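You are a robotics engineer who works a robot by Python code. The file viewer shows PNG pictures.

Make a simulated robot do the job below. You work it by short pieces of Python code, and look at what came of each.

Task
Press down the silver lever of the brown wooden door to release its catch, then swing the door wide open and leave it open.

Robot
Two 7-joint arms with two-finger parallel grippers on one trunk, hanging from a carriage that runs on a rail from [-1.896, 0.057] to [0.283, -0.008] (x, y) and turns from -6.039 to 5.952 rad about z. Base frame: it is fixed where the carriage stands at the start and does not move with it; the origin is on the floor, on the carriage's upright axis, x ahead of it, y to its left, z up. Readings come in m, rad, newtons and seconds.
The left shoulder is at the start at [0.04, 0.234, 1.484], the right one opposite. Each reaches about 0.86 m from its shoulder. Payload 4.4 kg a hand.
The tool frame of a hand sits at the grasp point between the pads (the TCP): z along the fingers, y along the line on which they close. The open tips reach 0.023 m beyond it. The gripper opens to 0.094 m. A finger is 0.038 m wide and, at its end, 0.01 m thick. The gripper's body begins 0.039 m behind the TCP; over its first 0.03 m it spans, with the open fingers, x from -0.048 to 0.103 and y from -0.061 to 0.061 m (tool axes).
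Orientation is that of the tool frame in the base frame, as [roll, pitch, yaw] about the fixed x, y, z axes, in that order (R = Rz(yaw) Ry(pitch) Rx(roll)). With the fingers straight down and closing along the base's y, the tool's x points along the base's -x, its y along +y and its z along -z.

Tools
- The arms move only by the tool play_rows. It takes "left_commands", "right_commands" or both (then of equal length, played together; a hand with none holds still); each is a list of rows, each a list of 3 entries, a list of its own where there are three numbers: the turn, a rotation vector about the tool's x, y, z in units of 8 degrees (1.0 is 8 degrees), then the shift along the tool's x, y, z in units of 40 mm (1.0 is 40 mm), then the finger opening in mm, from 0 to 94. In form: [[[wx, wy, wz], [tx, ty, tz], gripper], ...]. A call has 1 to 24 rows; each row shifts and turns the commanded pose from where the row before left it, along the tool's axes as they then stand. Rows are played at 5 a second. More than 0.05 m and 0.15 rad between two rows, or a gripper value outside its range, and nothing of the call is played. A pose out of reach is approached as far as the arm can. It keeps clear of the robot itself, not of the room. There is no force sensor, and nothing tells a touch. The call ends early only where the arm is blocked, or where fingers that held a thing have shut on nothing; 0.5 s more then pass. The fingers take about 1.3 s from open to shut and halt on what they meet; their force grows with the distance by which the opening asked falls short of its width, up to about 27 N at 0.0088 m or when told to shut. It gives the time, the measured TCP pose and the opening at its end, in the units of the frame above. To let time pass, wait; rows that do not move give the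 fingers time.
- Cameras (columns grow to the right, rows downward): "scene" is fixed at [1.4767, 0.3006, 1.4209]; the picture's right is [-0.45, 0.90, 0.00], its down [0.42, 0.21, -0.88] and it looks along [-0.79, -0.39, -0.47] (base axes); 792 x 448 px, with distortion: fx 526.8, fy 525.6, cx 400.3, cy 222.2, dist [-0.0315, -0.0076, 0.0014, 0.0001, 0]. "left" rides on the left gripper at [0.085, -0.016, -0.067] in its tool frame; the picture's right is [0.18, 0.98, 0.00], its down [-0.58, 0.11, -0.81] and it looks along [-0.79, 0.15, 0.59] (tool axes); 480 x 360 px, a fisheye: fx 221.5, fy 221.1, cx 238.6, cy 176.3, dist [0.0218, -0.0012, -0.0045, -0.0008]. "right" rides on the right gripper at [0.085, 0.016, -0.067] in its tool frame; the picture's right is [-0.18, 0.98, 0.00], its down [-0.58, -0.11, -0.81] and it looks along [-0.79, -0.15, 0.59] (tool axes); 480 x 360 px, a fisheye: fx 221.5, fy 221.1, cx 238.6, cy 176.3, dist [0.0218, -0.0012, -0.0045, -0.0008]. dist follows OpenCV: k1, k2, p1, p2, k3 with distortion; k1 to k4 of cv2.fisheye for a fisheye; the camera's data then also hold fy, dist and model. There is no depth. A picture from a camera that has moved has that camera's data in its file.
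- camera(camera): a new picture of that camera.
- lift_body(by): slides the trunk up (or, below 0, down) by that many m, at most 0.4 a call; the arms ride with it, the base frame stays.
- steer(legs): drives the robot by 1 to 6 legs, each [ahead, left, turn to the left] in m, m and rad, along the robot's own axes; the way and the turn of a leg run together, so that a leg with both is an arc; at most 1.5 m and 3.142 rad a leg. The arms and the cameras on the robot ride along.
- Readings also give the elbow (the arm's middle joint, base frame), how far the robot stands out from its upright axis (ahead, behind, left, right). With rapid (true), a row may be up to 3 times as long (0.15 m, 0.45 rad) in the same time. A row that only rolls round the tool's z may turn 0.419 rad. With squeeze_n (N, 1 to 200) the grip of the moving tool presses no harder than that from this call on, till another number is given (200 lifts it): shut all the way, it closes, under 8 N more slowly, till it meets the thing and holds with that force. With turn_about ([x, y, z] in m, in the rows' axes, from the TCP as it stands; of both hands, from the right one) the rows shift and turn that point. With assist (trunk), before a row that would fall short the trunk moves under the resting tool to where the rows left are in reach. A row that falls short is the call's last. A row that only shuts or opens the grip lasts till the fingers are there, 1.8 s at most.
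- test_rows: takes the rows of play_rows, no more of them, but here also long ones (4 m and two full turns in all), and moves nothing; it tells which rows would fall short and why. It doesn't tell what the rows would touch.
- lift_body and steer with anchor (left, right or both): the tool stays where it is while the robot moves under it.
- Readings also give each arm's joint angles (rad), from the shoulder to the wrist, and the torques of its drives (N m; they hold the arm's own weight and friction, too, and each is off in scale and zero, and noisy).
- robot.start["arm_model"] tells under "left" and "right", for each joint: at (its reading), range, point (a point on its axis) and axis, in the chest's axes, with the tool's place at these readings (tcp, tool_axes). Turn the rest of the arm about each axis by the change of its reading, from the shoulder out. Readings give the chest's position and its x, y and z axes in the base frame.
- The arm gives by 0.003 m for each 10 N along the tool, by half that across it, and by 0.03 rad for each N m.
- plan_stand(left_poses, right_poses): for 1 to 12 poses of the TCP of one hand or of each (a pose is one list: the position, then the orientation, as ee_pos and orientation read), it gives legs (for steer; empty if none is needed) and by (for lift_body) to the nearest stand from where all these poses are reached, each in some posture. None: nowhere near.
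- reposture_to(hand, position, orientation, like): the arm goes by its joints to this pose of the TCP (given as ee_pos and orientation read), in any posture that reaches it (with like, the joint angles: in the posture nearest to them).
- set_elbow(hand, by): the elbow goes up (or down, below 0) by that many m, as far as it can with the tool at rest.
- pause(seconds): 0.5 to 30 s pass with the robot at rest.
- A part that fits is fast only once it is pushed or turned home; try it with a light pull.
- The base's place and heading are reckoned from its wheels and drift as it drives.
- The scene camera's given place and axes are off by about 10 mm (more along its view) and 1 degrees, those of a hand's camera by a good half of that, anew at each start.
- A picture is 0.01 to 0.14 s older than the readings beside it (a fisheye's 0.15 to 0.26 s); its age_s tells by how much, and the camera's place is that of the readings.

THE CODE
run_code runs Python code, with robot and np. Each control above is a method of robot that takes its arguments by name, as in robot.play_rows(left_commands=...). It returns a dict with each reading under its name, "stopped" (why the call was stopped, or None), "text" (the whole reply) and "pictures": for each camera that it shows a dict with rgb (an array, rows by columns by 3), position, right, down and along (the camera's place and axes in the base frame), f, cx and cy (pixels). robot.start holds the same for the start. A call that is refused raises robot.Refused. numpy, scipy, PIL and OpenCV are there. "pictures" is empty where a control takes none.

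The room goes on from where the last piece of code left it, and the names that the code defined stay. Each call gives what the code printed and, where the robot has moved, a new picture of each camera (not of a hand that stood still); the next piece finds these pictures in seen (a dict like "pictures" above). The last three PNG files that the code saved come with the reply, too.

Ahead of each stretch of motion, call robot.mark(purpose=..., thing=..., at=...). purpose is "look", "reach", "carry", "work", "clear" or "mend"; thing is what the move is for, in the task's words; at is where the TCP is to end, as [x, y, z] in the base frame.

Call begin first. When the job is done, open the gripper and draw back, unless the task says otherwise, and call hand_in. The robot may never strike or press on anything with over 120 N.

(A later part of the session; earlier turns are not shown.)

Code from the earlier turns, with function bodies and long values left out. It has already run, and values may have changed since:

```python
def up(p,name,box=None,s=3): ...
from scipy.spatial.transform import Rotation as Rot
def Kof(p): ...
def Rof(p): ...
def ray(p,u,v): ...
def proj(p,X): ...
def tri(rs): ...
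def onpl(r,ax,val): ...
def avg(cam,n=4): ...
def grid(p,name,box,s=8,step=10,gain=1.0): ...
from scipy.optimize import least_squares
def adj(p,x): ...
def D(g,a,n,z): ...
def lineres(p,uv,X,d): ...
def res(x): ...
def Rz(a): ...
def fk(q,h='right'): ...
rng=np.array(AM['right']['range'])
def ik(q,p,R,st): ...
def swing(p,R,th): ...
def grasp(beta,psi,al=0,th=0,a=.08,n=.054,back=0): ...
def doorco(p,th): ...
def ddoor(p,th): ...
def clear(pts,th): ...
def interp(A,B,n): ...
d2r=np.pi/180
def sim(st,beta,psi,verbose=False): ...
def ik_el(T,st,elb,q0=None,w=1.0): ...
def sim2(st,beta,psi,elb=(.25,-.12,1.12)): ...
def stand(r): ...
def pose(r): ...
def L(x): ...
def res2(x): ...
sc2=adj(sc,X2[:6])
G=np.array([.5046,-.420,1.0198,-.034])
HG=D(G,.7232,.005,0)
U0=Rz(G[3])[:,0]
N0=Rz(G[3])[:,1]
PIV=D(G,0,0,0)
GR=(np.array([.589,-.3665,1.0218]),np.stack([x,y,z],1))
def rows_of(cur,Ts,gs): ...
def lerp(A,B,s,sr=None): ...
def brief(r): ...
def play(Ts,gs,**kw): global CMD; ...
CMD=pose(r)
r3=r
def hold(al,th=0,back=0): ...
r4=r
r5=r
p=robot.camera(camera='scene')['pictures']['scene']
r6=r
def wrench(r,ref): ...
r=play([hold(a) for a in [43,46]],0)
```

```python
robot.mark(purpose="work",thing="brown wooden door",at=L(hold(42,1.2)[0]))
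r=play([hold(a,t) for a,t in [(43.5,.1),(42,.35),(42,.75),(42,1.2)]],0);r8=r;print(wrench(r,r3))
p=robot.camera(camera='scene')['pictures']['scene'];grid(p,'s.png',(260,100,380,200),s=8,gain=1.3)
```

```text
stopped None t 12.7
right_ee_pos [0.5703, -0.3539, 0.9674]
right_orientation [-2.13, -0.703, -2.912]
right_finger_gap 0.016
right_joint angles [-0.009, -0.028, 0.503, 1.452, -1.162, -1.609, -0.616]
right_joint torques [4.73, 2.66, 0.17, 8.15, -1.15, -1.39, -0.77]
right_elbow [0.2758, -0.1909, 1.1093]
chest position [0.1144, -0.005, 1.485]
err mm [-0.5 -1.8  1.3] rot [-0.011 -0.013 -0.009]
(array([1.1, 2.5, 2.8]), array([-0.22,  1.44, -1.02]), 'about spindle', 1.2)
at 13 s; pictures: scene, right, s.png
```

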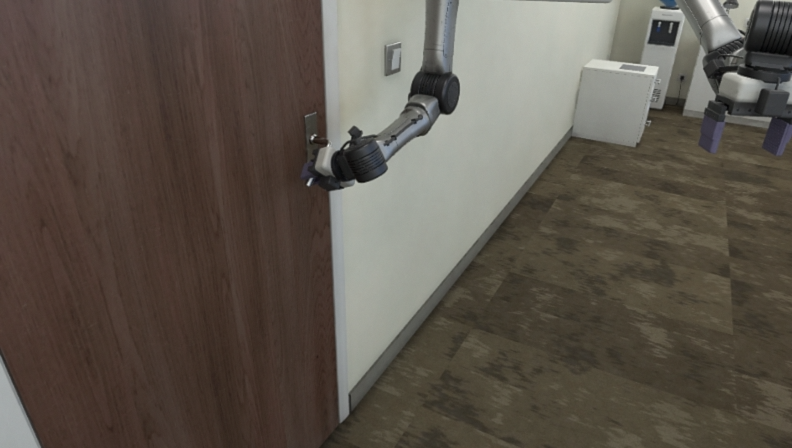

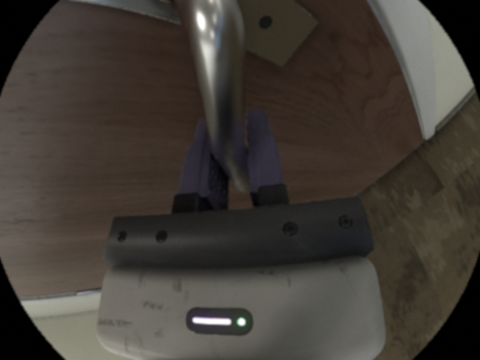

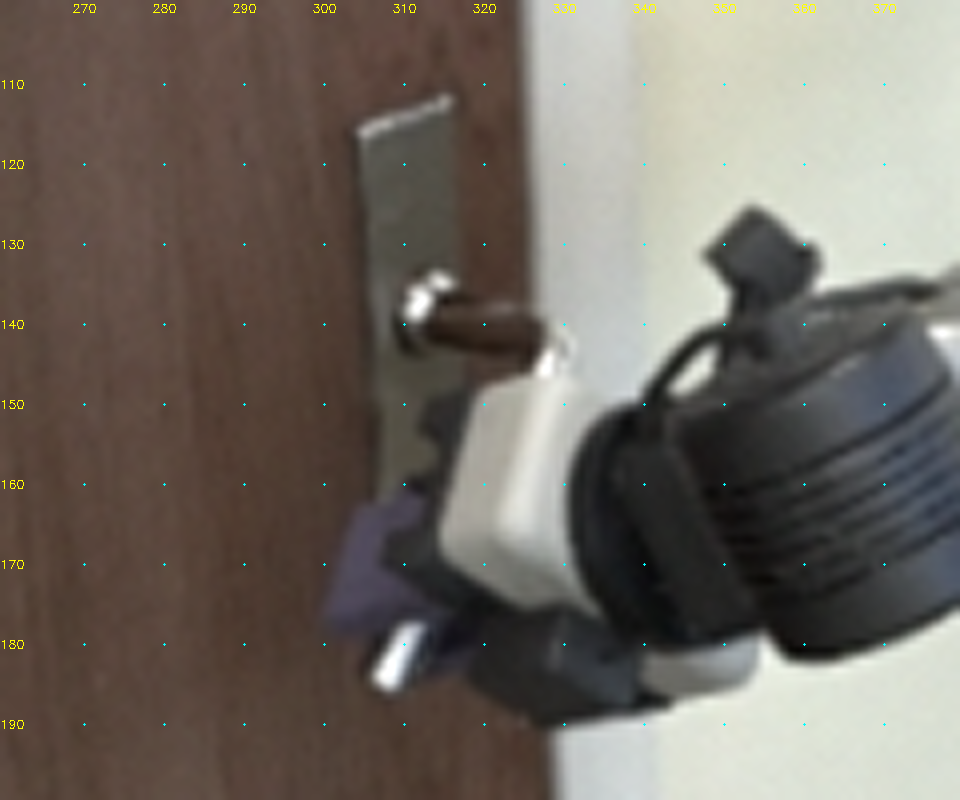

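```python
st=stand(r)
path=[(41.5,1.7),(41,2.6),(40,3.8),(37,5.2),(32,6.7),(26,8.2),(20,9.7),(14,11.2),(8,12.7),(3,14.2),(.5,15.7),(0,17.1),(0,18.4),(0,19.5),(0,20.3),(0,20.8),(0,21)]
Ts=[hold(a,t) for a,t in path]
q=np.array(r['right_joint angles'])
for T,(a,t) in zip(Ts,path):
    q,e,pts=ik(q,*T,st);print(a,t,round(e,3),q.round(2),pts[3].round(3),np.round(clear(pts,t*d2r),3))
q,e,pts=ik(q,*hold(0,21,.04),st);print(round(e,3),q.round(2),pts[3].round(3),np.round(clear(pts,t*d2r),3))
print(robot.test_rows(right_commands=rows_of(CMD,Ts,0))['text'])
```

```text
41.5 1.7 0.0 [-0.   -0.03  0.5   1.45 -1.16 -1.61 -0.62] [ 0.278 -0.187  1.11 ] [0.201 0.214]
41 2.6 0.0 [ 0.02 -0.05  0.49  1.44 -1.18 -1.63 -0.6 ] [ 0.281 -0.181  1.111] [0.197 0.214]
40 3.8 0.0 [ 0.04 -0.06  0.48  1.43 -1.2  -1.65 -0.57] [ 0.286 -0.172  1.112] [0.192 0.214]
37 5.2 0.0 [ 0.06 -0.08  0.48  1.42 -1.22 -1.67 -0.51] [ 0.291 -0.162  1.113] [0.186 0.214]
32 6.7 0.0 [ 0.08 -0.1   0.46  1.42 -1.24 -1.68 -0.43] [ 0.295 -0.151  1.114] [0.18  0.214]
26 8.2 0.0 [ 0.1  -0.12  0.45  1.43 -1.27 -1.68 -0.33] [ 0.299 -0.141  1.116] [0.173 0.214]
20 9.7 0.0 [ 0.12 -0.13  0.43  1.43 -1.3  -1.69 -0.23] [ 0.303 -0.132  1.118] [0.166 0.214]
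14 11.2 0.0 [ 0.14 -0.15  0.42  1.43 -1.33 -1.69 -0.13] [ 0.307 -0.123  1.121] [0.159 0.214]
8 12.7 0.0 [ 0.16 -0.16  0.4   1.42 -1.37 -1.7  -0.03] [ 0.311 -0.114  1.123] [0.151 0.214]
3 14.2 0.0 [ 0.19 -0.18  0.38  1.4  -1.4  -1.72  0.06] [ 0.317 -0.106  1.126] [0.144 0.214]
0.5 15.7 0.0 [ 0.22 -0.19  0.37  1.36 -1.43 -1.75  0.12] [ 0.326 -0.097  1.13 ] [0.136 0.214]
0 17.1 0.0 [ 0.26 -0.2   0.37  1.31 -1.44 -1.78  0.16] [ 0.337 -0.088  1.135] [0.129 0.214]
0 18.4 0.0 [ 0.3  -0.2   0.37  1.26 -1.45 -1.8   0.19] [ 0.348 -0.08   1.141] [0.121 0.214]
0 19.5 0.0 [ 0.34 -0.2   0.38  1.21 -1.46 -1.83  0.22] [ 0.358 -0.074  1.146] [0.115 0.214]
0 20.3 0.0 [ 0.36 -0.21  0.38  1.17 -1.46 -1.84  0.24] [ 0.366 -0.07   1.15 ] [0.11  0.214]
0 20.8 0.0 [ 0.38 -0.21  0.38  1.14 -1.46 -1.85  0.26] [ 0.371 -0.067  1.153] [0.107 0.214]
0 21 0.0 [ 0.39 -0.21  0.39  1.13 -1.46 -1.86  0.27] [ 0.373 -0.066  1.154] [0.105 0.214]
0.0 [ 0.44 -0.24  0.37  1.08 -1.48 -1.91  0.28] [ 0.383 -0.047  1.166] [0.127 0.214]
every row is in reach
at 13 s; pictures: scene
```

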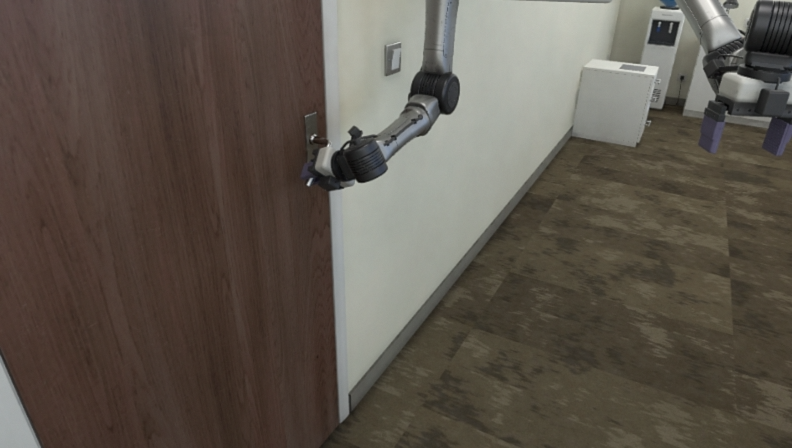

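```python
robot.mark(purpose="work",thing="brown wooden door",at=L(Ts[-1][0]))
r=play(Ts,0);r9=r;print(wrench(r,r3))
P4={k:avg(k,2) for k in ['scene','right']}
def DP(a,n,z,th): return swing(D(G,a,n,z),np.eye(3),th*d2r)[0]
for th in [20,21,22]: print(th,proj(sc2,DP(.02,.004,.059,th)).round(1),proj(sc2,DP(-.064,0,.2,th)).round(1),proj(sc2,DP(-.064,0,-.6,th)).round(1))
grid(P4['scene'],'s.png',(360,40,540,200),s=6,gain=1.3)
```

```text
stopped None t 16.5
right_ee_pos [0.6548, -0.1453, 1.0217]
right_orientation [-1.947, -0.016, 2.967]
right_finger_gap 0.016
right_joint angles [0.386, -0.206, 0.386, 1.136, -1.456, -1.864, 0.253]
right_joint torques [16.35, 0.32, -2.8, 9.61, -2.15, -0.48, 0.5]
right_elbow [0.3729, -0.0676, 1.1539]
chest position [0.112, -0.0039, 1.4851]
err mm [-2.8 -2.8 -0.1] rot [ 0.003  0.012 -0.004]
(array([23. , 18.1,  1.1]), array([-1.76,  1.33, -3.96]), 'about spindle', 1.15)
20 [382.6 138.5] [414.   62.7] [403.3 365.1]
21 [386.5 140.1] [418.7  63.8] [406.7 367.8]
22 [390.4 141.7] [423.4  64.9] [410.1 370.6]
at 16 s; pictures: scene, right, s.png
```

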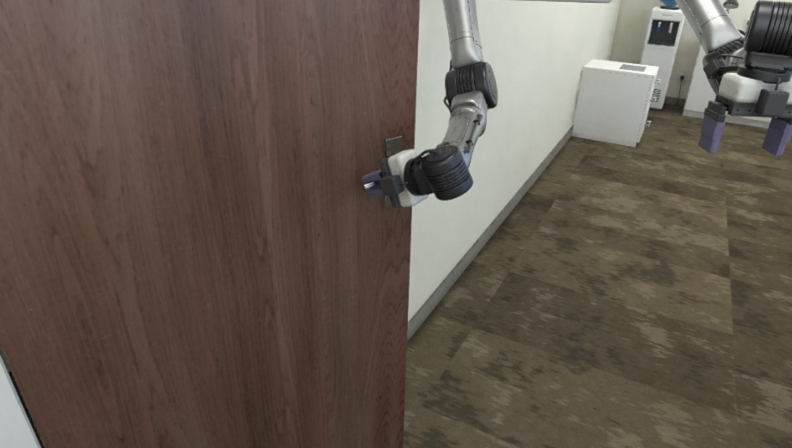

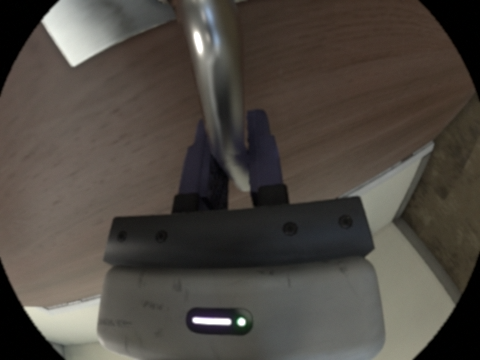

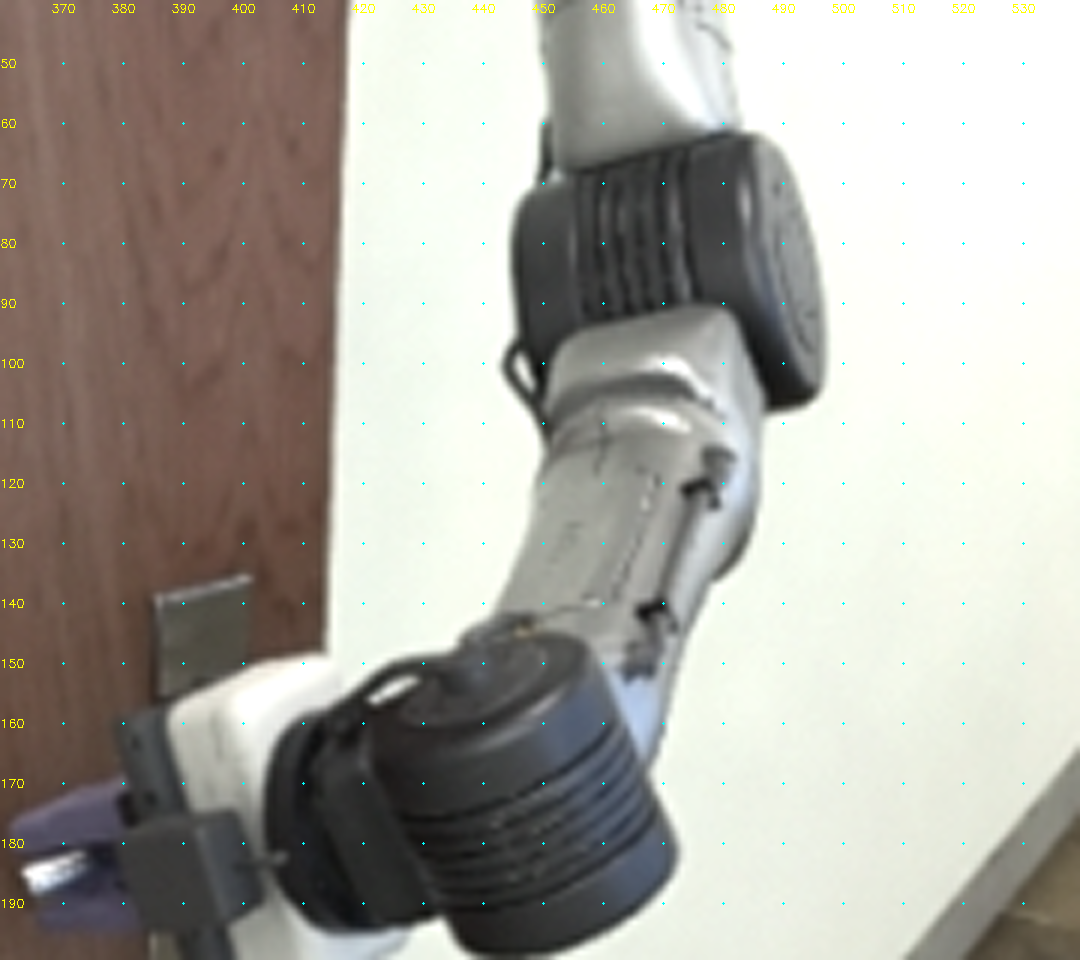

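```python
from scipy.interpolate import CubicSpline
def Ryp(yaw,pit):
    return Rz((yaw+90)*d2r)@Rot.from_rotvec([-(90-pit)*d2r,0,0]).as_matrix()@np.diag([-1.,1,-1])
zc=CMD[1][:,2];y0,p0=np.arctan2(zc[1],zc[0])/d2r,-np.arcsin(zc[2])/d2r
print(y0,p0,Rot.from_matrix(Ryp(y0,p0).T@CMD[1]).as_rotvec())
def boxpts(x,y,z,n=5): return np.array([[a,b,c] for a in np.linspace(*x,n) for b in np.linspace(*y,3) for c in np.linspace(*z,3)])
FING=boxpts((-.019,.019),(-.012,.012),(-.039,.023));BODY=boxpts((-.048,.103),(-.061,.061),(-.1,-.039),9)
def dlev(p,th):
    r_,n,z=doorco(p,th);dr=max(r_-.723,.61-r_,0)
    return min(np.linalg.norm([dr,n-.056,z-1.022]),np.linalg.norm([dr,n+.098,z-1.022]),np.linalg.norm([r_-.723,max(n-.056,-.098-n,0),z-1.02]))-.009
def handclear(T,th):
    F=FING@T[1].T+T[0];B=BODY@T[1].T+T[0]
    return np.round([min(ddoor(p,th) for p in F),min(ddoor(p,th) for p in B),min(dlev(p,th) for p in np.r_[F,B]),min((p-PIV)@N0 for p in B)],3)
def spline(W,n):
    W=np.array(W,float);d=np.r_[0,np.cumsum(np.hypot(np.linalg.norm(np.diff(W[:,:3],axis=0),axis=1),.2*d2r*np.diff(W[:,3])))]
    cs=CubicSpline(d,W,bc_type='natural');v=np.minimum(1,np.minimum(np.arange(1,n+1),np.arange(n,0,-1))/2.5);s=np.cumsum(v)/v.sum()*d[-1]
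    return [(w[:3],Ryp(w[3],w[4])) for w in cs(s)]
st=stand(r)
W=[list(CMD[0])+[y0,p0],[.657,-.103,1.042,y0+2,p0],[.59,-.05,1.075,-84,21],[.49,-.06,1.095,-55,20],[.425,-.135,1.11,-24,18],[.44,-.215,1.125,3,16],[.5,-.24,1.135,18,14]]
Ts=spline(W,22);q=np.array(r['right_joint angles']);th=20.7*d2r
for T in Ts:
    q,e,pts=ik(q,*T,st);print(T[0].round(3),round(e,3),q.round(2),pts[3].round(2),np.round(clear(pts,th),3),handclear(T,th))
print(robot.test_rows(right_commands=rows_of(CMD,Ts,40))['text'])
```

```text
-99.8642439524825 21.495031373675737 [ 1.50665255e-16 -1.42408740e-16 -3.42693635e-03]
[ 0.659 -0.131  1.028] 0.0 [ 0.4  -0.22  0.37  1.12 -1.47 -1.87  0.27] [ 0.37 -0.06  1.16] [0.117 0.214] [ 0.041  0.061 -0.006  0.302]
[ 0.658 -0.108  1.039] 0.0 [ 0.41 -0.24  0.35  1.13 -1.49 -1.89  0.25] [ 0.37 -0.05  1.16] [0.131 0.214] [0.062 0.079 0.004 0.325]
[ 0.648 -0.085  1.052] 0.0 [ 0.39 -0.29  0.3   1.19 -1.52 -1.9   0.21] [ 0.36 -0.04  1.16] [0.152 0.214] [0.079 0.092 0.024 0.351]
[ 0.627 -0.067  1.063] 0.0 [ 0.33 -0.34  0.24  1.29 -1.56 -1.89  0.15] [ 0.33 -0.03  1.16] [0.172 0.214] [0.087 0.095 0.036 0.371]
[ 0.602 -0.054  1.072] 0.0 [ 0.23 -0.38  0.17  1.41 -1.6  -1.85  0.09] [ 0.29 -0.03  1.15] [0.191 0.214] [0.088 0.096 0.043 0.374]
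[ 0.576 -0.047  1.079] 0.0 [ 0.13 -0.4   0.08  1.52 -1.62 -1.81  0.03] [ 0.26 -0.03  1.15] [0.205 0.214] [0.085 0.096 0.053 0.37 ]
[ 0.552 -0.044  1.084] 0.0 [ 0.02 -0.4  -0.02  1.63 -1.62 -1.76 -0.02] [ 0.22 -0.05  1.14] [0.215 0.214] [0.078 0.096 0.063 0.361]
[ 0.53  -0.046  1.088] 0.0 [-0.08 -0.4  -0.09  1.74 -1.63 -1.69 -0.07] [ 0.19 -0.06  1.14] [0.223 0.214] [0.068 0.093 0.071 0.347]
[ 0.509 -0.051  1.092] 0.0 [-0.19 -0.38 -0.16  1.84 -1.62 -1.61 -0.11] [ 0.16 -0.08  1.14] [0.227 0.214] [0.059 0.091 0.08  0.33 ]
[ 0.49  -0.06   1.095] 0.0 [-0.3  -0.34 -0.23  1.93 -1.6  -1.54 -0.14] [ 0.13 -0.11  1.14] [0.227 0.214] [0.051 0.089 0.089 0.31 ]
[ 0.471 -0.072  1.098] 0.0 [-0.4  -0.28 -0.28  2.02 -1.58 -1.46 -0.16] [ 0.1  -0.14  1.14] [0.225 0.214] [0.046 0.087 0.1   0.287]
[ 0.455 -0.086  1.101] 0.0 [-0.5  -0.22 -0.32  2.1  -1.55 -1.38 -0.18] [ 0.08 -0.18  1.15] [0.224 0.214] [0.045 0.087 0.111 0.263]
[ 0.441 -0.103  1.104] 0.0 [-0.59 -0.13 -0.35  2.18 -1.51 -1.31 -0.18] [ 0.06 -0.22  1.16] [0.224 0.184] [0.045 0.088 0.12  0.238]
[ 0.43  -0.122  1.108] 0.0 [-0.67 -0.04 -0.36  2.25 -1.46 -1.23 -0.17] [ 0.05 -0.27  1.17] [0.226 0.139] [0.046 0.089 0.126 0.211]
[ 0.423 -0.143  1.111] 0.0 [-0.75  0.07 -0.35  2.31 -1.41 -1.15 -0.14] [ 0.05 -0.31  1.19] [0.225 0.09 ] [0.045 0.089 0.127 0.183]
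[ 0.42  -0.165  1.115] 0.0 [-0.83  0.2  -0.32  2.35 -1.36 -1.07 -0.1 ] [ 0.05 -0.36  1.21] [0.22  0.041] [0.04  0.085 0.122 0.155]
[ 0.423 -0.187  1.119] 0.0 [-0.9   0.32 -0.27  2.38 -1.31 -0.98 -0.04] [ 0.06 -0.41  1.24] [ 0.215 -0.006] [0.034 0.079 0.114 0.129]
[ 0.432 -0.206  1.123] 0.0 [-0.95  0.45 -0.2   2.39 -1.28 -0.9   0.03] [ 0.08 -0.45  1.26] [ 0.209 -0.045] [0.027 0.072 0.104 0.106]
[ 0.448 -0.221  1.127] 0.0 [-0.99  0.56 -0.13  2.39 -1.25 -0.82  0.1 ] [ 0.11 -0.48  1.28] [ 0.199 -0.075] [0.023 0.062 0.094 0.08 ]
[ 0.47  -0.231  1.13 ] 0.0 [-1.01  0.66 -0.06  2.36 -1.23 -0.73  0.17] [ 0.14 -0.5   1.3 ] [ 0.187 -0.097] [0.022 0.046 0.087 0.062]
[ 0.49  -0.237  1.133] 0.0 [-1.01  0.73 -0.01  2.34 -1.22 -0.67  0.24] [ 0.16 -0.52  1.31] [ 0.176 -0.109] [0.02  0.034 0.086 0.05 ]
[ 0.5   -0.24   1.135] 0.0 [-1.01  0.76  0.02  2.32 -1.22 -0.63  0.28] [ 0.17 -0.52  1.31] [ 0.172 -0.114] [0.018 0.03  0.083 0.045]
right hand would fall short: row 4, 5, 6, 7, 8, 9, 10, 11, 12, 13, 14, 15, 16, 17 (row 4: the arm would meet the robot's body; short by 0.029 m and 0.07 rad; another posture of the arm reaches the last pose; with assist the robot looks for a place from which the rows are in reach)
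at 16 s; pictures: scene
```

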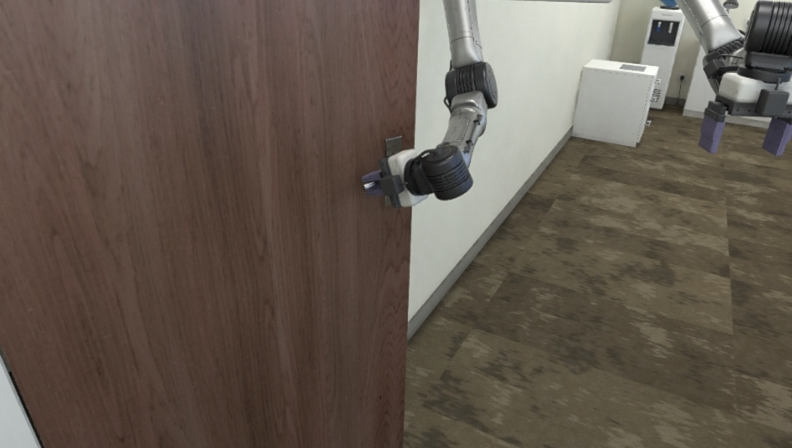

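```python
import time
def dco(P,th):
    v=(P-HG)@Rz(th).T;return -v@U0,v@N0+.005,P[:,2]
def sdoor(P,th):
    r_,n,z=dco(P,th);a=r_-.788;b=np.maximum(n,-.045-n)
    return np.hypot(np.maximum(a,0),np.maximum(b,0))+np.minimum(np.maximum(a,b),0)
def slev(P,th):
    r_,n,z=dco(P,th);dr=np.maximum(np.maximum(r_-.723,.61-r_),0);dz=z-1.022
    return np.minimum(np.minimum(np.sqrt(dr**2+(n-.056)**2+dz**2),np.sqrt(dr**2+(n+.1)**2+dz**2)),np.sqrt((r_-.723)**2+np.maximum(np.maximum(n-.056,-.1-n),0)**2+dz**2))-.009
FING=boxpts((-.019,.019),(-.03,.03),(-.039,.023),3)
def wfk(q,st):
    t,R,pts,_=fk(q);B=Rz(st[1]);c=np.array([st[0],-.0298*st[0],st[2]]);return B@t+c,B@R,pts@B.T+c
def metrics(q,st,th):
    t,R,pts=wfk(q,st);H=np.r_[FING,BODY]@R.T+t
    s=np.linspace(0,1,5)[:,None];A=np.r_[pts[1]+(pts[3]-pts[1])*s,pts[3]+(pts[5]-pts[3])*s]
    return np.array([sdoor(H,th).min(),slev(H,th).min(),((H-PIV)@N0).min(),sdoor(A,th).min(),((A-PIV)@N0).min()]),t,R,pts
BK=hold(0,20.8,.055);BK=(BK[0]+[-.008,0,0],Rz(4*d2r)@BK[1])
qa=np.array(r['right_joint angles'])
for P in interp(CMD,BK,4): qa,e,pts=ik(qa,*P,st)
print(qa.round(2),robot.test_rows(right_commands=rows_of(CMD,interp(CMD,BK,4),36))['text'])
PB=(np.array([.455,-.235,1.11]),Ryp(8,15))
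lo=rng[:,0]+.08;hi=rng[:,1]-.08;lo[1]=-.23
def cost(x):
    qm,qb=x[:7],x[7:];out=[]
    for a,b,ss in [(qa,qm,np.linspace(.15,1,7)),(qm,qb,np.linspace(.15,1,7))]:
        for s in ss:
            m=metrics(a+(b-a)*s,st,th)[0];out+=list(60*np.maximum(np.array([.035,.022,.05,.11,.15])-m,0))
    t,R,pts=wfk(qb,st);out+=list(60*(t-PB[0]))+list(8*Rot.from_matrix(R@PB[1].T).as_rotvec())
    out+=list(.4*(qm-qa))+list(.4*(qb-qm));return np.array(out)
t0=time.time()
s_=least_squares(cost,np.r_[[-.4,-.2,-.3,2.,-1.5,-1.4,-.1],[-.8,-.1,-.5,2.3,-1.3,-.3,0]],bounds=(np.r_[lo,lo],np.r_[hi,hi]),max_nfev=40)
qm,qb=s_.x[:7],s_.x[7:];print(time.time()-t0,qm.round(2),qb.round(2))
for a,b in [(qa,qm),(qm,qb)]:
    for s in np.linspace(0,1,9):
        m,t,R,pts=metrics(a+(b-a)*s,st,th);print(t.round(3),R[:,2].round(2),pts[3].round(2),m.round(3))
```

```text
[ 0.41 -0.26  0.32  1.14 -1.5  -1.88  0.24] every row is in reach
1.434903860092163 [-0.93 -0.23 -0.55  0.97 -1.57 -0.47  0.32] [-0.89 -0.21  0.41  2.3  -1.89  0.16  0.49]
[ 0.657 -0.094  1.042] [-0.09 -0.93 -0.37] [ 0.37 -0.04  1.16] [0.068 0.016 0.297 0.134 0.214]
[ 0.621 -0.096  0.978] [ 0.14 -0.94 -0.31] [ 0.32 -0.07  1.14] [0.051 0.012 0.293 0.142 0.214]
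[ 0.569 -0.093  0.916] [ 0.35 -0.88 -0.32] [ 0.26 -0.09  1.13] [0.032 0.045 0.294 0.163 0.214]
[ 0.5   -0.085  0.856] [ 0.52 -0.76 -0.39] [ 0.21 -0.11  1.12] [0.025 0.122 0.287 0.195 0.214]
[ 0.409 -0.074  0.805] [ 0.62 -0.59 -0.52] [ 0.15 -0.14  1.13] [0.076 0.212 0.275 0.232 0.214]
[ 0.298 -0.064  0.768] [ 0.62 -0.4  -0.68] [ 0.1  -0.16  1.14] [0.176 0.291 0.267 0.232 0.214]
[ 0.169 -0.055  0.753] [ 0.51 -0.2  -0.84] [ 0.05 -0.19  1.17] [0.288 0.381 0.254 0.232 0.214]
[ 0.027 -0.049  0.767] [ 0.32 -0.01 -0.95] [-0.   -0.21  1.2 ] [0.397 0.479 0.243 0.232 0.196]
[-0.118 -0.044  0.813] [ 0.06  0.16 -0.99] [-0.04 -0.22  1.25] [0.52  0.574 0.224 0.232 0.177]
[-0.118 -0.044  0.813] [ 0.06  0.16 -0.99] [-0.04 -0.22  1.25] [0.52  0.574 0.224 0.232 0.177]
[-0.029 -0.036  0.804] [ 0.2   0.2  -0.96] [-0.04 -0.23  1.24] [0.446 0.513 0.236 0.232 0.174]
[ 0.064 -0.044  0.807] [ 0.35  0.22 -0.91] [-0.03 -0.23  1.24] [0.367 0.444 0.236 0.232 0.171]
[ 0.156 -0.065  0.824] [ 0.5   0.22 -0.84] [-0.03 -0.23  1.24] [0.288 0.363 0.216 0.232 0.168]
[ 0.241 -0.097  0.856] [ 0.64  0.2  -0.74] [-0.03 -0.24  1.24] [0.213 0.277 0.185 0.232 0.164]
[ 0.316 -0.135  0.903] [ 0.76  0.18 -0.63] [-0.03 -0.24  1.23] [0.131 0.194 0.151 0.232 0.161]
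[ 0.377 -0.174  0.963] [ 0.85  0.15 -0.5 ] [-0.02 -0.24  1.23] [0.069 0.124 0.117 0.232 0.157]
[ 0.422 -0.21   1.033] [ 0.92  0.14 -0.37] [-0.02 -0.25  1.23] [0.029 0.067 0.086 0.214 0.153]
[ 0.451 -0.238  1.109] [ 0.96  0.14 -0.24] [-0.02 -0.25  1.23] [0.032 0.064 0.059 0.201 0.15 ]
at 16 s; pictures: scene
```

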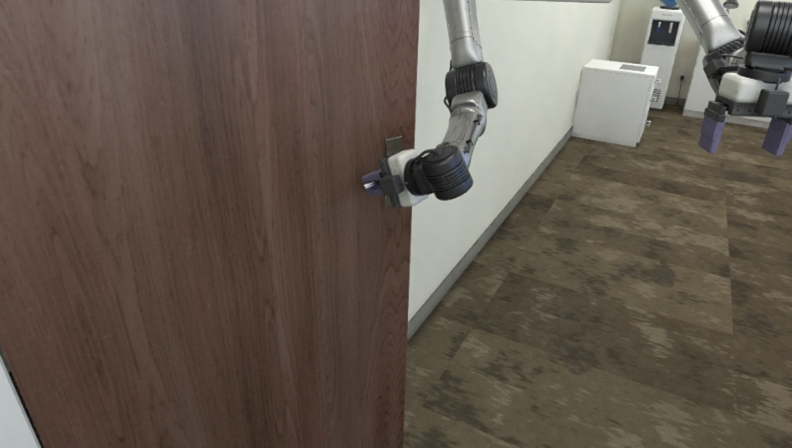

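```python
def plan2(qa,PB,mid0):
    def cost(x):
        qm,qb=x[:7],x[7:];out=[];last=wfk(qa,st)[0]
        for a,b in [(qa,qm),(qm,qb)]:
            for s in np.linspace(1/8,1,8):
                m,t,R,pts=metrics(a+(b-a)*s,st,th);out+=list(80*np.maximum(np.array([.035,.02,.05,.11,.15])-m,0))+list(12*(t-last));last=t
        out+=list(40*(t-PB[0]))+list(5*Rot.from_matrix(R@PB[1].T).as_rotvec())
        out+=list(.5*(qm-qa))+list(.5*(qb-qm));return np.array(out)
    qm0=np.clip(ik_el(mid0,st,(.05,-.15,1.15),qa)[0],lo+.01,hi-.01);qb0=np.clip(ik_el(PB,st,(0,-.22,1.2),qm0)[0],lo+.01,hi-.01)
    s_=least_squares(cost,np.r_[qm0,qb0],bounds=(np.r_[lo,lo],np.r_[hi,hi]),max_nfev=60)
    qm,qb=s_.x[:7],s_.x[7:];print(qm.round(2),qb.round(2))
    for a,b in [(qa,qm),(qm,qb)]:
        for s in np.linspace(0,1,9):
            m,t,R,pts=metrics(a+(b-a)*s,st,th);print(t.round(3),R[:,2].round(2),R[:,0].round(2),pts[3].round(2),m.round(3))
    return qm,qb
for dx,bk,yw in [(-.005,.065,6),(-.01,.075,10),(-.03,.08,18),(-.05,.085,26),(0,.08,10)]:
    B_=hold(0,20.8,bk);B_=(B_[0]+[dx,0,0],Rz(yw*d2r)@B_[1]);q=np.array(r['right_joint angles'])
    for P in interp(CMD,B_,5): q,e,pts=ik(q,*P,st)
    print(dx,bk,yw,q.round(2),robot.test_rows(right_commands=rows_of(CMD,interp(CMD,B_,5),36))['text'])
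qm,qb=plan2(qa,PB,(np.array([.4,-.08,1.05]),Ryp(-35,20)))
```

```text
-0.005 0.065 6 [ 0.42 -0.27  0.3   1.13 -1.51 -1.87  0.23] every row is in reach
-0.01 0.075 10 [ 0.39 -0.29  0.27  1.17 -1.52 -1.84  0.19] every row is in reach
-0.03 0.08 18 [ 0.27 -0.31  0.19  1.32 -1.53 -1.75  0.1 ] every row is in reach
-0.05 0.085 26 [ 0.17 -0.33  0.12  1.44 -1.54 -1.66  0.02] every row is in reach
0 0.08 10 [ 0.42 -0.28  0.27  1.13 -1.51 -1.84  0.2 ] every row is in reach
[-0.34 -0.23 -0.62  1.86 -1.39 -1.59 -0.6 ] [-0.99 -0.23  0.27  2.34 -0.19 -0.05 -1.29]
[ 0.657 -0.094  1.042] [-0.09 -0.93 -0.37] [-1.   0.1  0. ] [ 0.37 -0.04  1.16] [0.068 0.016 0.297 0.134 0.214]
[ 0.643 -0.087  1.04 ] [ 0.03 -0.94 -0.35] [-1.   -0.05  0.05] [ 0.34 -0.05  1.15] [0.069 0.015 0.304 0.144 0.214]
[ 0.624 -0.074  1.039] [ 0.15 -0.93 -0.34] [-0.98 -0.2   0.1 ] [ 0.31 -0.07  1.14] [0.07  0.018 0.315 0.152 0.214]
[ 0.601 -0.057  1.037] [ 0.28 -0.9  -0.34] [-0.93 -0.34  0.16] [ 0.28 -0.08  1.13] [0.068 0.024 0.33  0.167 0.214]
[ 0.573 -0.037  1.037] [ 0.39 -0.85 -0.35] [-0.85 -0.48  0.22] [ 0.25 -0.09  1.12] [0.075 0.043 0.35  0.189 0.214]
[ 0.539 -0.014  1.039] [ 0.5  -0.78 -0.38] [-0.74 -0.61  0.28] [ 0.21 -0.11  1.12] [0.089 0.074 0.363 0.217 0.214]
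[0.501 0.009 1.043] [ 0.6  -0.69 -0.42] [-0.6  -0.73  0.33] [ 0.18 -0.12  1.12] [0.11  0.109 0.375 0.232 0.214]
[0.459 0.031 1.05 ] [ 0.67 -0.58 -0.47] [-0.45 -0.82  0.37] [ 0.15 -0.13  1.13] [0.136 0.151 0.382 0.232 0.214]
[0.413 0.052 1.062] [ 0.72 -0.46 -0.53] [-0.28 -0.88  0.38] [ 0.12 -0.15  1.14] [0.164 0.197 0.385 0.232 0.214]
[0.413 0.052 1.062] [ 0.72 -0.46 -0.53] [-0.28 -0.88  0.38] [ 0.12 -0.15  1.14] [0.164 0.197 0.385 0.232 0.214]
[0.418 0.032 1.033] [ 0.69 -0.35 -0.64] [-0.15 -0.93  0.34] [ 0.09 -0.16  1.14] [0.126 0.171 0.355 0.232 0.214]
[0.42  0.008 1.012] [ 0.67 -0.23 -0.71] [-0.06 -0.96  0.26] [ 0.07 -0.17  1.15] [0.093 0.151 0.324 0.232 0.214]
[ 0.421 -0.02   1.   ] [ 0.67 -0.13 -0.73] [ 0.   -0.99  0.17] [ 0.05 -0.19  1.17] [0.065 0.134 0.291 0.232 0.214]
[ 0.422 -0.053  0.999] [ 0.7  -0.04 -0.71] [ 0.04 -1.    0.09] [ 0.03 -0.2   1.18] [0.048 0.117 0.255 0.211 0.201]
[ 0.423 -0.091  1.009] [ 0.75  0.03 -0.66] [ 0.06 -1.    0.03] [ 0.01 -0.22  1.2 ] [0.042 0.103 0.213 0.199 0.187]
[ 0.423 -0.133  1.03 ] [ 0.82  0.06 -0.56] [ 0.07 -1.   -0.01] [-0.01 -0.23  1.22] [0.032 0.09  0.169 0.195 0.173]
[ 0.422 -0.177  1.064] [ 0.9   0.07 -0.44] [ 0.08 -1.   -0.01] [-0.03 -0.24  1.24] [0.026 0.091 0.125 0.204 0.16 ]
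[ 0.417 -0.222  1.108] [ 0.96  0.06 -0.28] [ 0.07 -1.    0.02] [-0.05 -0.25  1.26] [0.039 0.094 0.08  0.224 0.147]
at 16 s; pictures: scene
```

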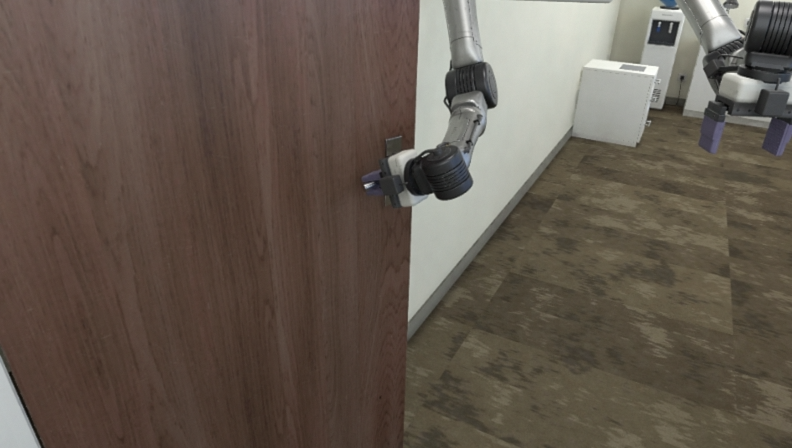

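```python
TIP=boxpts((-.019,.019),(-.01,.01),(.022,.023),2)
def pushpose(thd,rr,z,yaw,pit,gap=0):
    R=Ryp(yaw,pit);M=Rz(-thd*d2r);n=M@N0;u=-M@U0
    ext=(TIP@R.T@n).max()
    p=HG+u*rr+n*(-.005-.042-ext-gap);p[2]=z;return p,R
B_=hold(0,20.8,.07);BK=(B_[0]+[-.005,0,0],Rz(8*d2r)@B_[1]);qa=np.array(r['right_joint angles'])
for P in interp(CMD,BK,5): qa,e,pts=ik(qa,*P,st)
def opt2(st2,pit,zc,verbose=True):
    ms=[metrics(qa,np.array(st)+(np.array(st2)-st)*s,th)[0] for s in np.linspace(0,1,12)];print(st2,pit,'steer',np.min(ms,0).round(3))
    t,R,_=wfk(qa,st2);zz=R[:,2];y0,p0=np.arctan2(zz[1],zz[0])/d2r,-np.arcsin(zz[2])/d2r
    C=pushpose(20.7,.745,zc,20,pit,.015)
    W=[list(t)+[y0,p0],[.405,-.14,1.085,-50,(p0+pit)/2],[.43,-.215,zc-.015,-8,pit],list(C[0])+[20,pit]]
    q=qa.copy()
    for i,T in enumerate(spline(W,18)):
        q,e,pts=ik(q,*T,st2)
        if i%2: print(T[0].round(3),round(e,3),q.round(2),pts[3].round(2),metrics(q,st2,th)[0].round(3))
    for t_ in range(22,52,2):
        T=pushpose(t_,.745,zc,20,pit);q,e,pts=ik(q,*T,st2)
        if t_%6==0: print(t_,T[0].round(3),round(e,3),q.round(2),pts[3].round(2),metrics(q,st2,t_*d2r)[0].round(3))
opt2([-.11,.52,1.485],25,1.13);opt2([-.12,.65,1.485],25,1.13);opt2([-.11,.52,1.485],35,1.13)
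```

```text
[-0.11, 0.52, 1.485] 25 steer [0.058 0.022 0.312 0.142 0.214]
[ 0.435 -0.055  1.055] 0.0 [ 0.29 -0.27  0.24  1.33 -1.51 -1.75  0.08] [ 0.11 -0.03  1.15] [0.069 0.123 0.326 0.25  0.224]
[ 0.419 -0.091  1.067] 0.0 [ 0.11 -0.25  0.18  1.6  -1.45 -1.58 -0.1 ] [ 0.06 -0.07  1.13] [0.056 0.125 0.289 0.232 0.224]
[ 0.408 -0.125  1.079] 0.0 [-0.04 -0.2   0.15  1.82 -1.32 -1.4  -0.27] [ 0.02 -0.11  1.12] [0.052 0.126 0.242 0.223 0.224]
[ 0.403 -0.156  1.091] 0.0 [-0.18 -0.11  0.14  2.   -1.12 -1.24 -0.42] [-0.01 -0.17  1.11] [0.044 0.125 0.189 0.221 0.224]
[ 0.407 -0.185  1.102] 0.0 [-0.3   0.03  0.17  2.12 -0.84 -1.09 -0.57] [-0.02 -0.23  1.12] [0.036 0.12  0.144 0.215 0.168]
[ 0.421 -0.207  1.111] 0.0 [-0.4   0.22  0.2   2.16 -0.53 -0.96 -0.67] [-0.01 -0.31  1.14] [0.027 0.104 0.111 0.203 0.088]
[ 0.446 -0.223  1.12 ] 0.0 [-0.47  0.45  0.23  2.13 -0.26 -0.8  -0.71] [ 0.02 -0.39  1.17] [0.021 0.082 0.088 0.186 0.015]
[ 0.481 -0.234  1.126] 0.0 [-0.5   0.69  0.23  2.03 -0.03 -0.6  -0.74] [ 0.07 -0.45  1.22] [ 0.012  0.064  0.057  0.165 -0.041]
[ 0.504 -0.239  1.13 ] 0.0 [-0.51  0.84  0.19  1.95  0.1  -0.45 -0.75] [ 0.1  -0.47  1.26] [ 0.006  0.062  0.042  0.157 -0.066]
24 [ 0.523 -0.184  1.13 ] 0.0 [-0.31  0.8   0.05  1.93  0.06 -0.57 -0.77] [ 0.13 -0.44  1.23] [-0.009  0.062  0.098  0.146 -0.031]
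30 [ 0.554 -0.112  1.13 ] 0.0 [-0.06  0.7  -0.12  1.85  0.02 -0.67 -0.81] [ 0.17 -0.38  1.2 ] [-0.01   0.062  0.171  0.152  0.028]
36 [ 0.592 -0.043  1.13 ] 0.0 [ 0.17  0.59 -0.24  1.7  -0.02 -0.72 -0.86] [ 0.21 -0.31  1.18] [-0.01   0.062  0.24   0.157  0.096]
42 [0.637 0.021 1.13 ] 0.0 [ 0.38  0.47 -0.33  1.48 -0.06 -0.7  -0.9 ] [ 0.25 -0.24  1.18] [-0.011  0.062  0.307  0.161  0.168]
48 [0.689 0.081 1.13 ] 0.0 [ 0.59  0.34 -0.38  1.15 -0.1  -0.61 -0.92] [ 0.29 -0.17  1.21] [-0.011  0.062  0.368  0.165  0.224]
[-0.12, 0.65, 1.485] 25 steer [0.082 0.031 0.312 0.142 0.214]
[0.428 0.004 1.054] 0.0 [ 0.29 -0.27  0.26  1.34 -1.5  -1.78  0.09] [ 0.11 -0.01  1.15] [0.126 0.155 0.384 0.308 0.246]
[ 0.417 -0.052  1.065] 0.0 [ 0.13 -0.23  0.24  1.6  -1.45 -1.64 -0.07] [ 0.07 -0.05  1.13] [0.083 0.141 0.327 0.266 0.246]
[ 0.409 -0.103  1.076] 0.0 [-0.03 -0.19  0.24  1.81 -1.33 -1.49 -0.21] [ 0.03 -0.1   1.11] [0.059 0.132 0.269 0.234 0.246]
[ 0.405 -0.147  1.087] 0.0 [-0.18 -0.11  0.25  1.99 -1.14 -1.33 -0.35] [ 0.   -0.15  1.11] [0.046 0.125 0.206 0.22  0.246]
[ 0.406 -0.18   1.099] 0.0 [-0.34  0.01  0.28  2.12 -0.88 -1.16 -0.48] [-0.02 -0.23  1.12] [0.036 0.12  0.154 0.215 0.176]
[ 0.418 -0.205  1.11 ] 0.0 [-0.49  0.19  0.32  2.19 -0.57 -0.99 -0.57] [-0.01 -0.31  1.15] [0.029 0.108 0.115 0.205 0.092]
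[ 0.443 -0.221  1.119] 0.0 [-0.6   0.41  0.37  2.16 -0.3  -0.8  -0.61] [ 0.02 -0.39  1.19] [0.021 0.085 0.093 0.188 0.015]
[ 0.479 -0.233  1.126] 0.0 [-0.69  0.65  0.39  2.05 -0.08 -0.56 -0.63] [ 0.07 -0.45  1.24] [ 0.013  0.064  0.058  0.166 -0.04 ]
[ 0.504 -0.239  1.13 ] 0.0 [-0.73  0.8   0.39  1.96  0.02 -0.4  -0.63] [ 0.1  -0.47  1.28] [ 0.006  0.062  0.042  0.157 -0.062]
24 [ 0.523 -0.184  1.13 ] 0.0 [-0.54  0.8   0.25  1.96 -0.01 -0.52 -0.64] [ 0.14 -0.44  1.25] [-0.009  0.062  0.098  0.146 -0.033]
30 [ 0.554 -0.112  1.13 ] 0.0 [-0.26  0.78  0.04  1.89 -0.03 -0.65 -0.67] [ 0.18 -0.39  1.22] [-0.01   0.062  0.171  0.152  0.018]
36 [ 0.592 -0.043  1.13 ] 0.0 [ 0.01  0.71 -0.13  1.76 -0.05 -0.72 -0.72] [ 0.23 -0.33  1.2 ] [-0.01   0.062  0.24   0.157  0.082]
42 [0.637 0.021 1.13 ] 0.0 [ 0.26  0.61 -0.24  1.55 -0.06 -0.71 -0.78] [ 0.27 -0.26  1.19] [-0.011  0.062  0.307  0.161  0.153]
48 [0.689 0.081 1.13 ] 0.0 [ 0.5   0.5  -0.32  1.25 -0.08 -0.64 -0.83] [ 0.3  -0.18  1.21] [-0.011  0.062  0.368  0.165  0.23 ]
[-0.11, 0.52, 1.485] 35 steer [0.058 0.022 0.312 0.142 0.214]
[ 0.435 -0.055  1.055] 0.0 [ 0.29 -0.28  0.24  1.34 -1.5  -1.75  0.07] [ 0.11 -0.03  1.15] [0.069 0.123 0.326 0.249 0.224]
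[ 0.419 -0.091  1.067] 0.0 [ 0.12 -0.26  0.19  1.62 -1.42 -1.57 -0.12] [ 0.06 -0.06  1.13] [0.055 0.125 0.288 0.229 0.224]
[ 0.408 -0.125  1.079] 0.0 [-0.03 -0.22  0.17  1.85 -1.26 -1.41 -0.32] [ 0.02 -0.1   1.12] [0.051 0.126 0.238 0.218 0.224]
[ 0.403 -0.156  1.091] 0.0 [-0.16 -0.14  0.18  2.03 -1.01 -1.27 -0.53] [-0.01 -0.15  1.11] [0.042 0.125 0.184 0.214 0.224]
[ 0.407 -0.185  1.102] 0.0 [-0.27 -0.    0.22  2.15 -0.67 -1.18 -0.73] [-0.02 -0.22  1.12] [0.034 0.121 0.14  0.204 0.183]
[ 0.421 -0.208  1.111] 0.0 [-0.35  0.19  0.27  2.2  -0.32 -1.11 -0.87] [-0.   -0.3   1.13] [0.026 0.109 0.108 0.19  0.107]
[ 0.446 -0.223  1.12 ] 0.0 [-0.4   0.4   0.3   2.16 -0.   -0.99 -0.97] [ 0.03 -0.37  1.16] [0.02  0.086 0.088 0.172 0.037]
[ 0.481 -0.233  1.126] 0.0 [-0.43  0.62  0.3   2.06  0.28 -0.82 -1.07] [ 0.07 -0.42  1.2 ] [ 0.008  0.065  0.057  0.152 -0.019]
[ 0.504 -0.238  1.13 ] 0.0 [-0.44  0.77  0.27  1.97  0.46 -0.69 -1.15] [ 0.1  -0.45  1.23] [ 0.004  0.062  0.042  0.143 -0.047]
24 [ 0.524 -0.184  1.13 ] 0.0 [-0.25  0.71  0.14  1.95  0.36 -0.8  -1.13] [ 0.13 -0.41  1.2 ] [-0.011  0.062  0.098  0.133 -0.007]
30 [ 0.554 -0.112  1.13 ] 0.0 [-0.01  0.61 -0.02  1.86  0.25 -0.89 -1.12] [ 0.17 -0.35  1.18] [-0.012  0.061  0.171  0.138  0.056]
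36 [ 0.592 -0.043  1.13 ] 0.0 [ 0.2   0.5  -0.13  1.71  0.17 -0.93 -1.13] [ 0.21 -0.29  1.17] [-0.013  0.061  0.241  0.143  0.125]
42 [0.637 0.022 1.13 ] 0.0 [ 0.41  0.39 -0.21  1.47  0.1  -0.9  -1.15] [ 0.25 -0.22  1.18] [-0.013  0.061  0.307  0.147  0.194]
48 [0.69  0.081 1.13 ] 0.0 [ 0.63  0.29 -0.27  1.14  0.06 -0.79 -1.17] [ 0.29 -0.15  1.21] [-0.014  0.061  0.368  0.151  0.224]
at 16 s; pictures: none, as the robot has not moved
```

```python
FING=boxpts((-.019,.019),(-.028,.028),(-.039,.023),3)
def follow(qb,st2,zc,yaw,pit,tmax):
    t,R,_=wfk(qb,st2);q=qb.copy();C=pushpose(20.7,.745,zc,yaw,pit,.015)
    for i,T in enumerate(interp((t,R),C,6)):
        q,e,pts=ik(q,*T,st2)
        if i%2: print('  in',T[0].round(3),round(e,3),q.round(2),pts[3].round(2),metrics(q,st2,th)[0].round(3))
    for t_ in range(22,tmax+1,2):
        T=pushpose(t_,.745,zc,yaw,pit);q,e,pts=ik(q,*T,st2)
        if t_%6==0: print('  ',t_,T[0].round(3),round(e,3),q.round(2),pts[3].round(2),metrics(q,st2,t_*d2r)[0].round(3))
    return q
for st2,PB,el in [([-.11,.52,1.485],(np.array([.41,-.12,1.1]),Ryp(18,25)),(-.03,-.08,1.12)),([-.14,.5,1.485],(np.array([.40,-.22,1.12]),Ryp(18,25)),(-.03,-.12,1.12)),([-.05,.55,1.485],(np.array([.45,-.02,1.1]),Ryp(18,25)),(0,-.05,1.12))]:
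    qb=ik_el(PB,st2,el,np.array([-.2,-.1,0,2.1,-.8,-.8,-.6]))[0]
    if qb[1]<-.24:
        sv=rng.copy();rng[1,0]=-.29;qb=ik_el(PB,st2,el,qb)[0];rng[:]=sv
    print(st2,qb.round(2))
    for s in np.linspace(0,1,9):
        m,t,R,pts=metrics(qa+(qb-qa)*s,st2,th);print(t.round(3),R[:,2].round(2),pts[3].round(2),m.round(3))
    follow(qb,st2,1.14,18,25,54)
```

```text
[-0.11, 0.52, 1.485] [-0.25 -0.24  0.52  2.15  0.42 -0.76 -2.11]
[ 0.445 -0.034  1.047] [ 0.04 -0.93 -0.37] [ 0.14 -0.01  1.16] [0.083 0.122 0.351 0.261 0.224]
[ 0.437 -0.051  1.007] [ 0.07 -0.81 -0.59] [ 0.12 -0.03  1.15] [0.069 0.109 0.328 0.232 0.224]
[ 0.431 -0.061  0.976] [ 0.12 -0.63 -0.76] [ 0.1  -0.05  1.14] [0.067 0.095 0.292 0.202 0.224]
[ 0.427 -0.067  0.96 ] [ 0.21 -0.43 -0.88] [ 0.07 -0.06  1.13] [0.066 0.099 0.259 0.178 0.224]
[ 0.425 -0.072  0.958] [ 0.33 -0.23 -0.92] [ 0.05 -0.08  1.12] [0.056 0.107 0.238 0.165 0.224]
[ 0.425 -0.079  0.973] [ 0.47 -0.04 -0.88] [ 0.02 -0.1   1.12] [0.043 0.096 0.226 0.164 0.224]
[ 0.424 -0.088  1.003] [ 0.62  0.11 -0.78] [-0.   -0.11  1.12] [0.033 0.086 0.21  0.174 0.224]
[ 0.42  -0.102  1.046] [ 0.75  0.22 -0.62] [-0.03 -0.13  1.12] [0.037 0.106 0.188 0.188 0.224]
[ 0.41 -0.12  1.1 ] [ 0.86  0.28 -0.42] [-0.05 -0.15  1.12] [0.052 0.133 0.16  0.211 0.224]
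  in [ 0.441 -0.159  1.113] 0.0 [-0.21 -0.12  0.58  2.11  0.49 -0.83 -2.08] [-0.02 -0.18  1.11] [0.008 0.098 0.122 0.181 0.208]
  in [ 0.473 -0.199  1.127] 0.0 [-0.17  0.    0.64  2.06  0.58 -0.88 -2.06] [ 0.02 -0.22  1.11] [-0.011  0.075  0.083  0.16   0.17 ]
  in [ 0.504 -0.238  1.14 ] 0.0 [-0.13  0.12  0.69  1.98  0.66 -0.91 -2.05] [ 0.05 -0.25  1.12] [0.007 0.074 0.045 0.154 0.131]
   24 [ 0.523 -0.184  1.14 ] 0.0 [-0.03  0.05  0.61  1.96  0.51 -0.91 -2.02] [ 0.07 -0.21  1.11] [-0.008  0.074  0.1    0.144  0.187]
   30 [ 0.554 -0.112  1.14 ] 0.0 [ 0.11 -0.03  0.53  1.88  0.32 -0.89 -1.99] [ 0.1  -0.15  1.12] [-0.009  0.074  0.173  0.15   0.224]
   36 [ 0.592 -0.043  1.14 ] 0.0 [ 0.26 -0.1   0.47  1.73  0.16 -0.83 -1.97] [ 0.13 -0.1   1.13] [-0.009  0.074  0.243  0.155  0.224]
   42 [0.637 0.021 1.14 ] 0.0 [ 0.42 -0.15  0.45  1.5   0.02 -0.73 -1.93] [ 0.18 -0.06  1.16] [-0.01   0.074  0.309  0.16   0.224]
   48 [0.689 0.081 1.14 ] 0.0 [ 0.62 -0.15  0.48  1.18 -0.11 -0.58 -1.87] [ 0.23 -0.02  1.2 ] [-0.01   0.074  0.37   0.164  0.224]
   54 [0.747 0.135 1.14 ] 0.0 [ 0.91 -0.09  0.59  0.62 -0.38 -0.31 -1.72] [ 0.3  -0.01  1.28] [-0.01   0.074  0.426  0.167  0.224]
[-0.14, 0.5, 1.485] [-0.06 -0.24  0.91  2.12  0.7  -1.07 -2.43]
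[ 0.414 -0.044  1.047] [ 0.02 -0.93 -0.37] [ 0.11 -0.02  1.16] [0.092 0.146 0.34  0.262 0.221]
[ 0.405 -0.067  1.005] [-0.03 -0.78 -0.62] [ 0.1  -0.03  1.15] [0.08  0.118 0.311 0.22  0.221]
[ 0.398 -0.082  0.975] [-0.03 -0.57 -0.82] [ 0.08 -0.04  1.14] [0.064 0.102 0.267 0.179 0.221]
[ 0.396 -0.095  0.959] [ 0.03 -0.33 -0.94] [ 0.07 -0.06  1.14] [0.055 0.102 0.223 0.146 0.221]
[ 0.4   -0.11   0.959] [ 0.16 -0.11 -0.98] [ 0.05 -0.07  1.13] [0.048 0.1   0.191 0.133 0.221]
[ 0.406 -0.13   0.977] [ 0.33  0.08 -0.94] [ 0.03 -0.08  1.12] [0.041 0.092 0.162 0.135 0.221]
[ 0.411 -0.156  1.011] [ 0.53  0.2  -0.82] [ 0.01 -0.1   1.12] [0.036 0.078 0.13  0.156 0.221]
[ 0.41  -0.187  1.059] [ 0.72  0.26 -0.65] [-0.01 -0.11  1.12] [0.036 0.087 0.102 0.193 0.183]
[ 0.4  -0.22  1.12] [ 0.86  0.28 -0.42] [-0.03 -0.13  1.11] [0.057 0.116 0.06  0.236 0.146]
  in [ 0.435 -0.226  1.127] 0.0 [ 0.01 -0.17  0.91  2.05  0.67 -1.09 -2.4 ] [ 0.01 -0.14  1.11] [0.026 0.092 0.055 0.206 0.141]
  in [ 0.47  -0.232  1.133] 0.0 [ 0.08 -0.11  0.9   1.98  0.64 -1.1  -2.38] [ 0.04 -0.14  1.11] [0.015 0.076 0.05  0.179 0.136]
  in [ 0.504 -0.238  1.14 ] 0.0 [ 0.15 -0.04  0.89  1.89  0.62 -1.1  -2.37] [ 0.08 -0.15  1.12] [0.007 0.074 0.045 0.154 0.131]
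   24 [ 0.523 -0.184  1.14 ] 0.0 [ 0.22 -0.11  0.82  1.86  0.49 -1.05 -2.35] [ 0.09 -0.12  1.12] [-0.008  0.074  0.1    0.144  0.187]
   30 [ 0.554 -0.112  1.14 ] 0.0 [ 0.32 -0.19  0.75  1.77  0.33 -0.95 -2.32] [ 0.11 -0.07  1.14] [-0.009  0.074  0.173  0.15   0.221]
   36 [ 0.592 -0.043  1.14 ] 0.0 [ 0.45 -0.24  0.71  1.61  0.19 -0.84 -2.29] [ 0.13 -0.03  1.16] [-0.009  0.074  0.243  0.155  0.221]
   42 [0.637 0.021 1.14 ] 0.0 [ 0.6  -0.25  0.7   1.36  0.05 -0.69 -2.25] [ 0.17 -0.01  1.19] [-0.01   0.074  0.309  0.16   0.221]
   48 [0.689 0.081 1.14 ] 0.0 [ 0.79 -0.21  0.75  0.99 -0.09 -0.49 -2.17] [0.23 0.   1.24] [-0.01   0.074  0.37   0.164  0.221]
   54 [0.747 0.135 1.14 ] 0.012 [ 1.14 -0.01  1.23  0.18 -1.32 -0.08 -1.4 ] [ 0.32 -0.04  1.34] [0.    0.078 0.421 0.178 0.221]
[-0.05, 0.55, 1.485] [-0.3  -0.24  0.21  2.14 -0.06 -0.66 -1.69]
[ 0.505 -0.019  1.047] [ 0.07 -0.93 -0.37] [ 0.2  -0.01  1.16] [0.089 0.085 0.367 0.249 0.229]
[ 0.503 -0.03   1.017] [ 0.16 -0.83 -0.53] [ 0.18 -0.02  1.15] [0.073 0.065 0.351 0.233 0.229]
[ 0.499 -0.035  0.994] [ 0.25 -0.7  -0.67] [ 0.16 -0.04  1.14] [0.066 0.069 0.326 0.221 0.229]
[ 0.496 -0.035  0.982] [ 0.36 -0.53 -0.76] [ 0.13 -0.06  1.13] [0.052 0.08  0.303 0.202 0.229]
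[ 0.491 -0.031  0.982] [ 0.48 -0.35 -0.81] [ 0.1  -0.08  1.12] [0.033 0.083 0.291 0.187 0.229]
[ 0.486 -0.026  0.994] [ 0.59 -0.17 -0.79] [ 0.08 -0.09  1.12] [0.019 0.084 0.289 0.179 0.229]
[ 0.477 -0.021  1.018] [ 0.7   0.01 -0.71] [ 0.05 -0.11  1.12] [0.016 0.09  0.29  0.179 0.229]
[ 0.466 -0.018  1.054] [ 0.79  0.16 -0.59] [ 0.02 -0.13  1.12] [0.021 0.111 0.276 0.187 0.229]
[ 0.45 -0.02  1.1 ] [ 0.86  0.28 -0.42] [-0.   -0.15  1.13] [0.032 0.132 0.261 0.203 0.229]
  in [ 0.468 -0.093  1.113] 0.0 [-0.34 -0.06  0.31  2.19  0.13 -0.72 -1.65] [ 0.02 -0.22  1.12] [-0.001  0.096  0.189  0.159  0.185]
  in [ 0.486 -0.166  1.127] 0.0 [-0.41  0.12  0.42  2.19  0.33 -0.72 -1.62] [ 0.04 -0.29  1.13] [-0.021  0.075  0.117  0.138  0.113]
  in [ 0.504 -0.238  1.14 ] 0.0 [-0.49  0.3   0.54  2.14  0.54 -0.66 -1.61] [ 0.05 -0.36  1.16] [0.007 0.074 0.045 0.154 0.044]
   24 [ 0.523 -0.184  1.14 ] 0.0 [-0.35  0.23  0.45  2.13  0.39 -0.75 -1.6 ] [ 0.08 -0.31  1.14] [-0.008  0.074  0.1    0.144  0.094]
   30 [ 0.554 -0.112  1.14 ] 0.0 [-0.16  0.13  0.34  2.07  0.21 -0.82 -1.59] [ 0.11 -0.24  1.12] [-0.009  0.074  0.173  0.15   0.162]
   36 [ 0.592 -0.043  1.14 ] 0.0 [ 0.02  0.05  0.26  1.93  0.06 -0.83 -1.58] [ 0.15 -0.18  1.11] [-0.009  0.074  0.243  0.155  0.227]
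   42 [0.637 0.021 1.14 ] 0.0 [ 0.2  -0.01  0.22  1.73 -0.06 -0.79 -1.57] [ 0.2  -0.12  1.12] [-0.01   0.074  0.309  0.16   0.229]
   48 [0.689 0.081 1.14 ] 0.0 [ 0.4  -0.05  0.21  1.46 -0.17 -0.71 -1.53] [ 0.25 -0.08  1.15] [-0.01   0.074  0.37   0.164  0.229]
   54 [0.747 0.135 1.14 ] 0.0 [ 0.63 -0.07  0.24  1.09 -0.29 -0.56 -1.47] [ 0.31 -0.03  1.2 ] [-0.01   0.074  0.426  0.167  0.229]
at 16 s; pictures: none, as the robot has not moved
```

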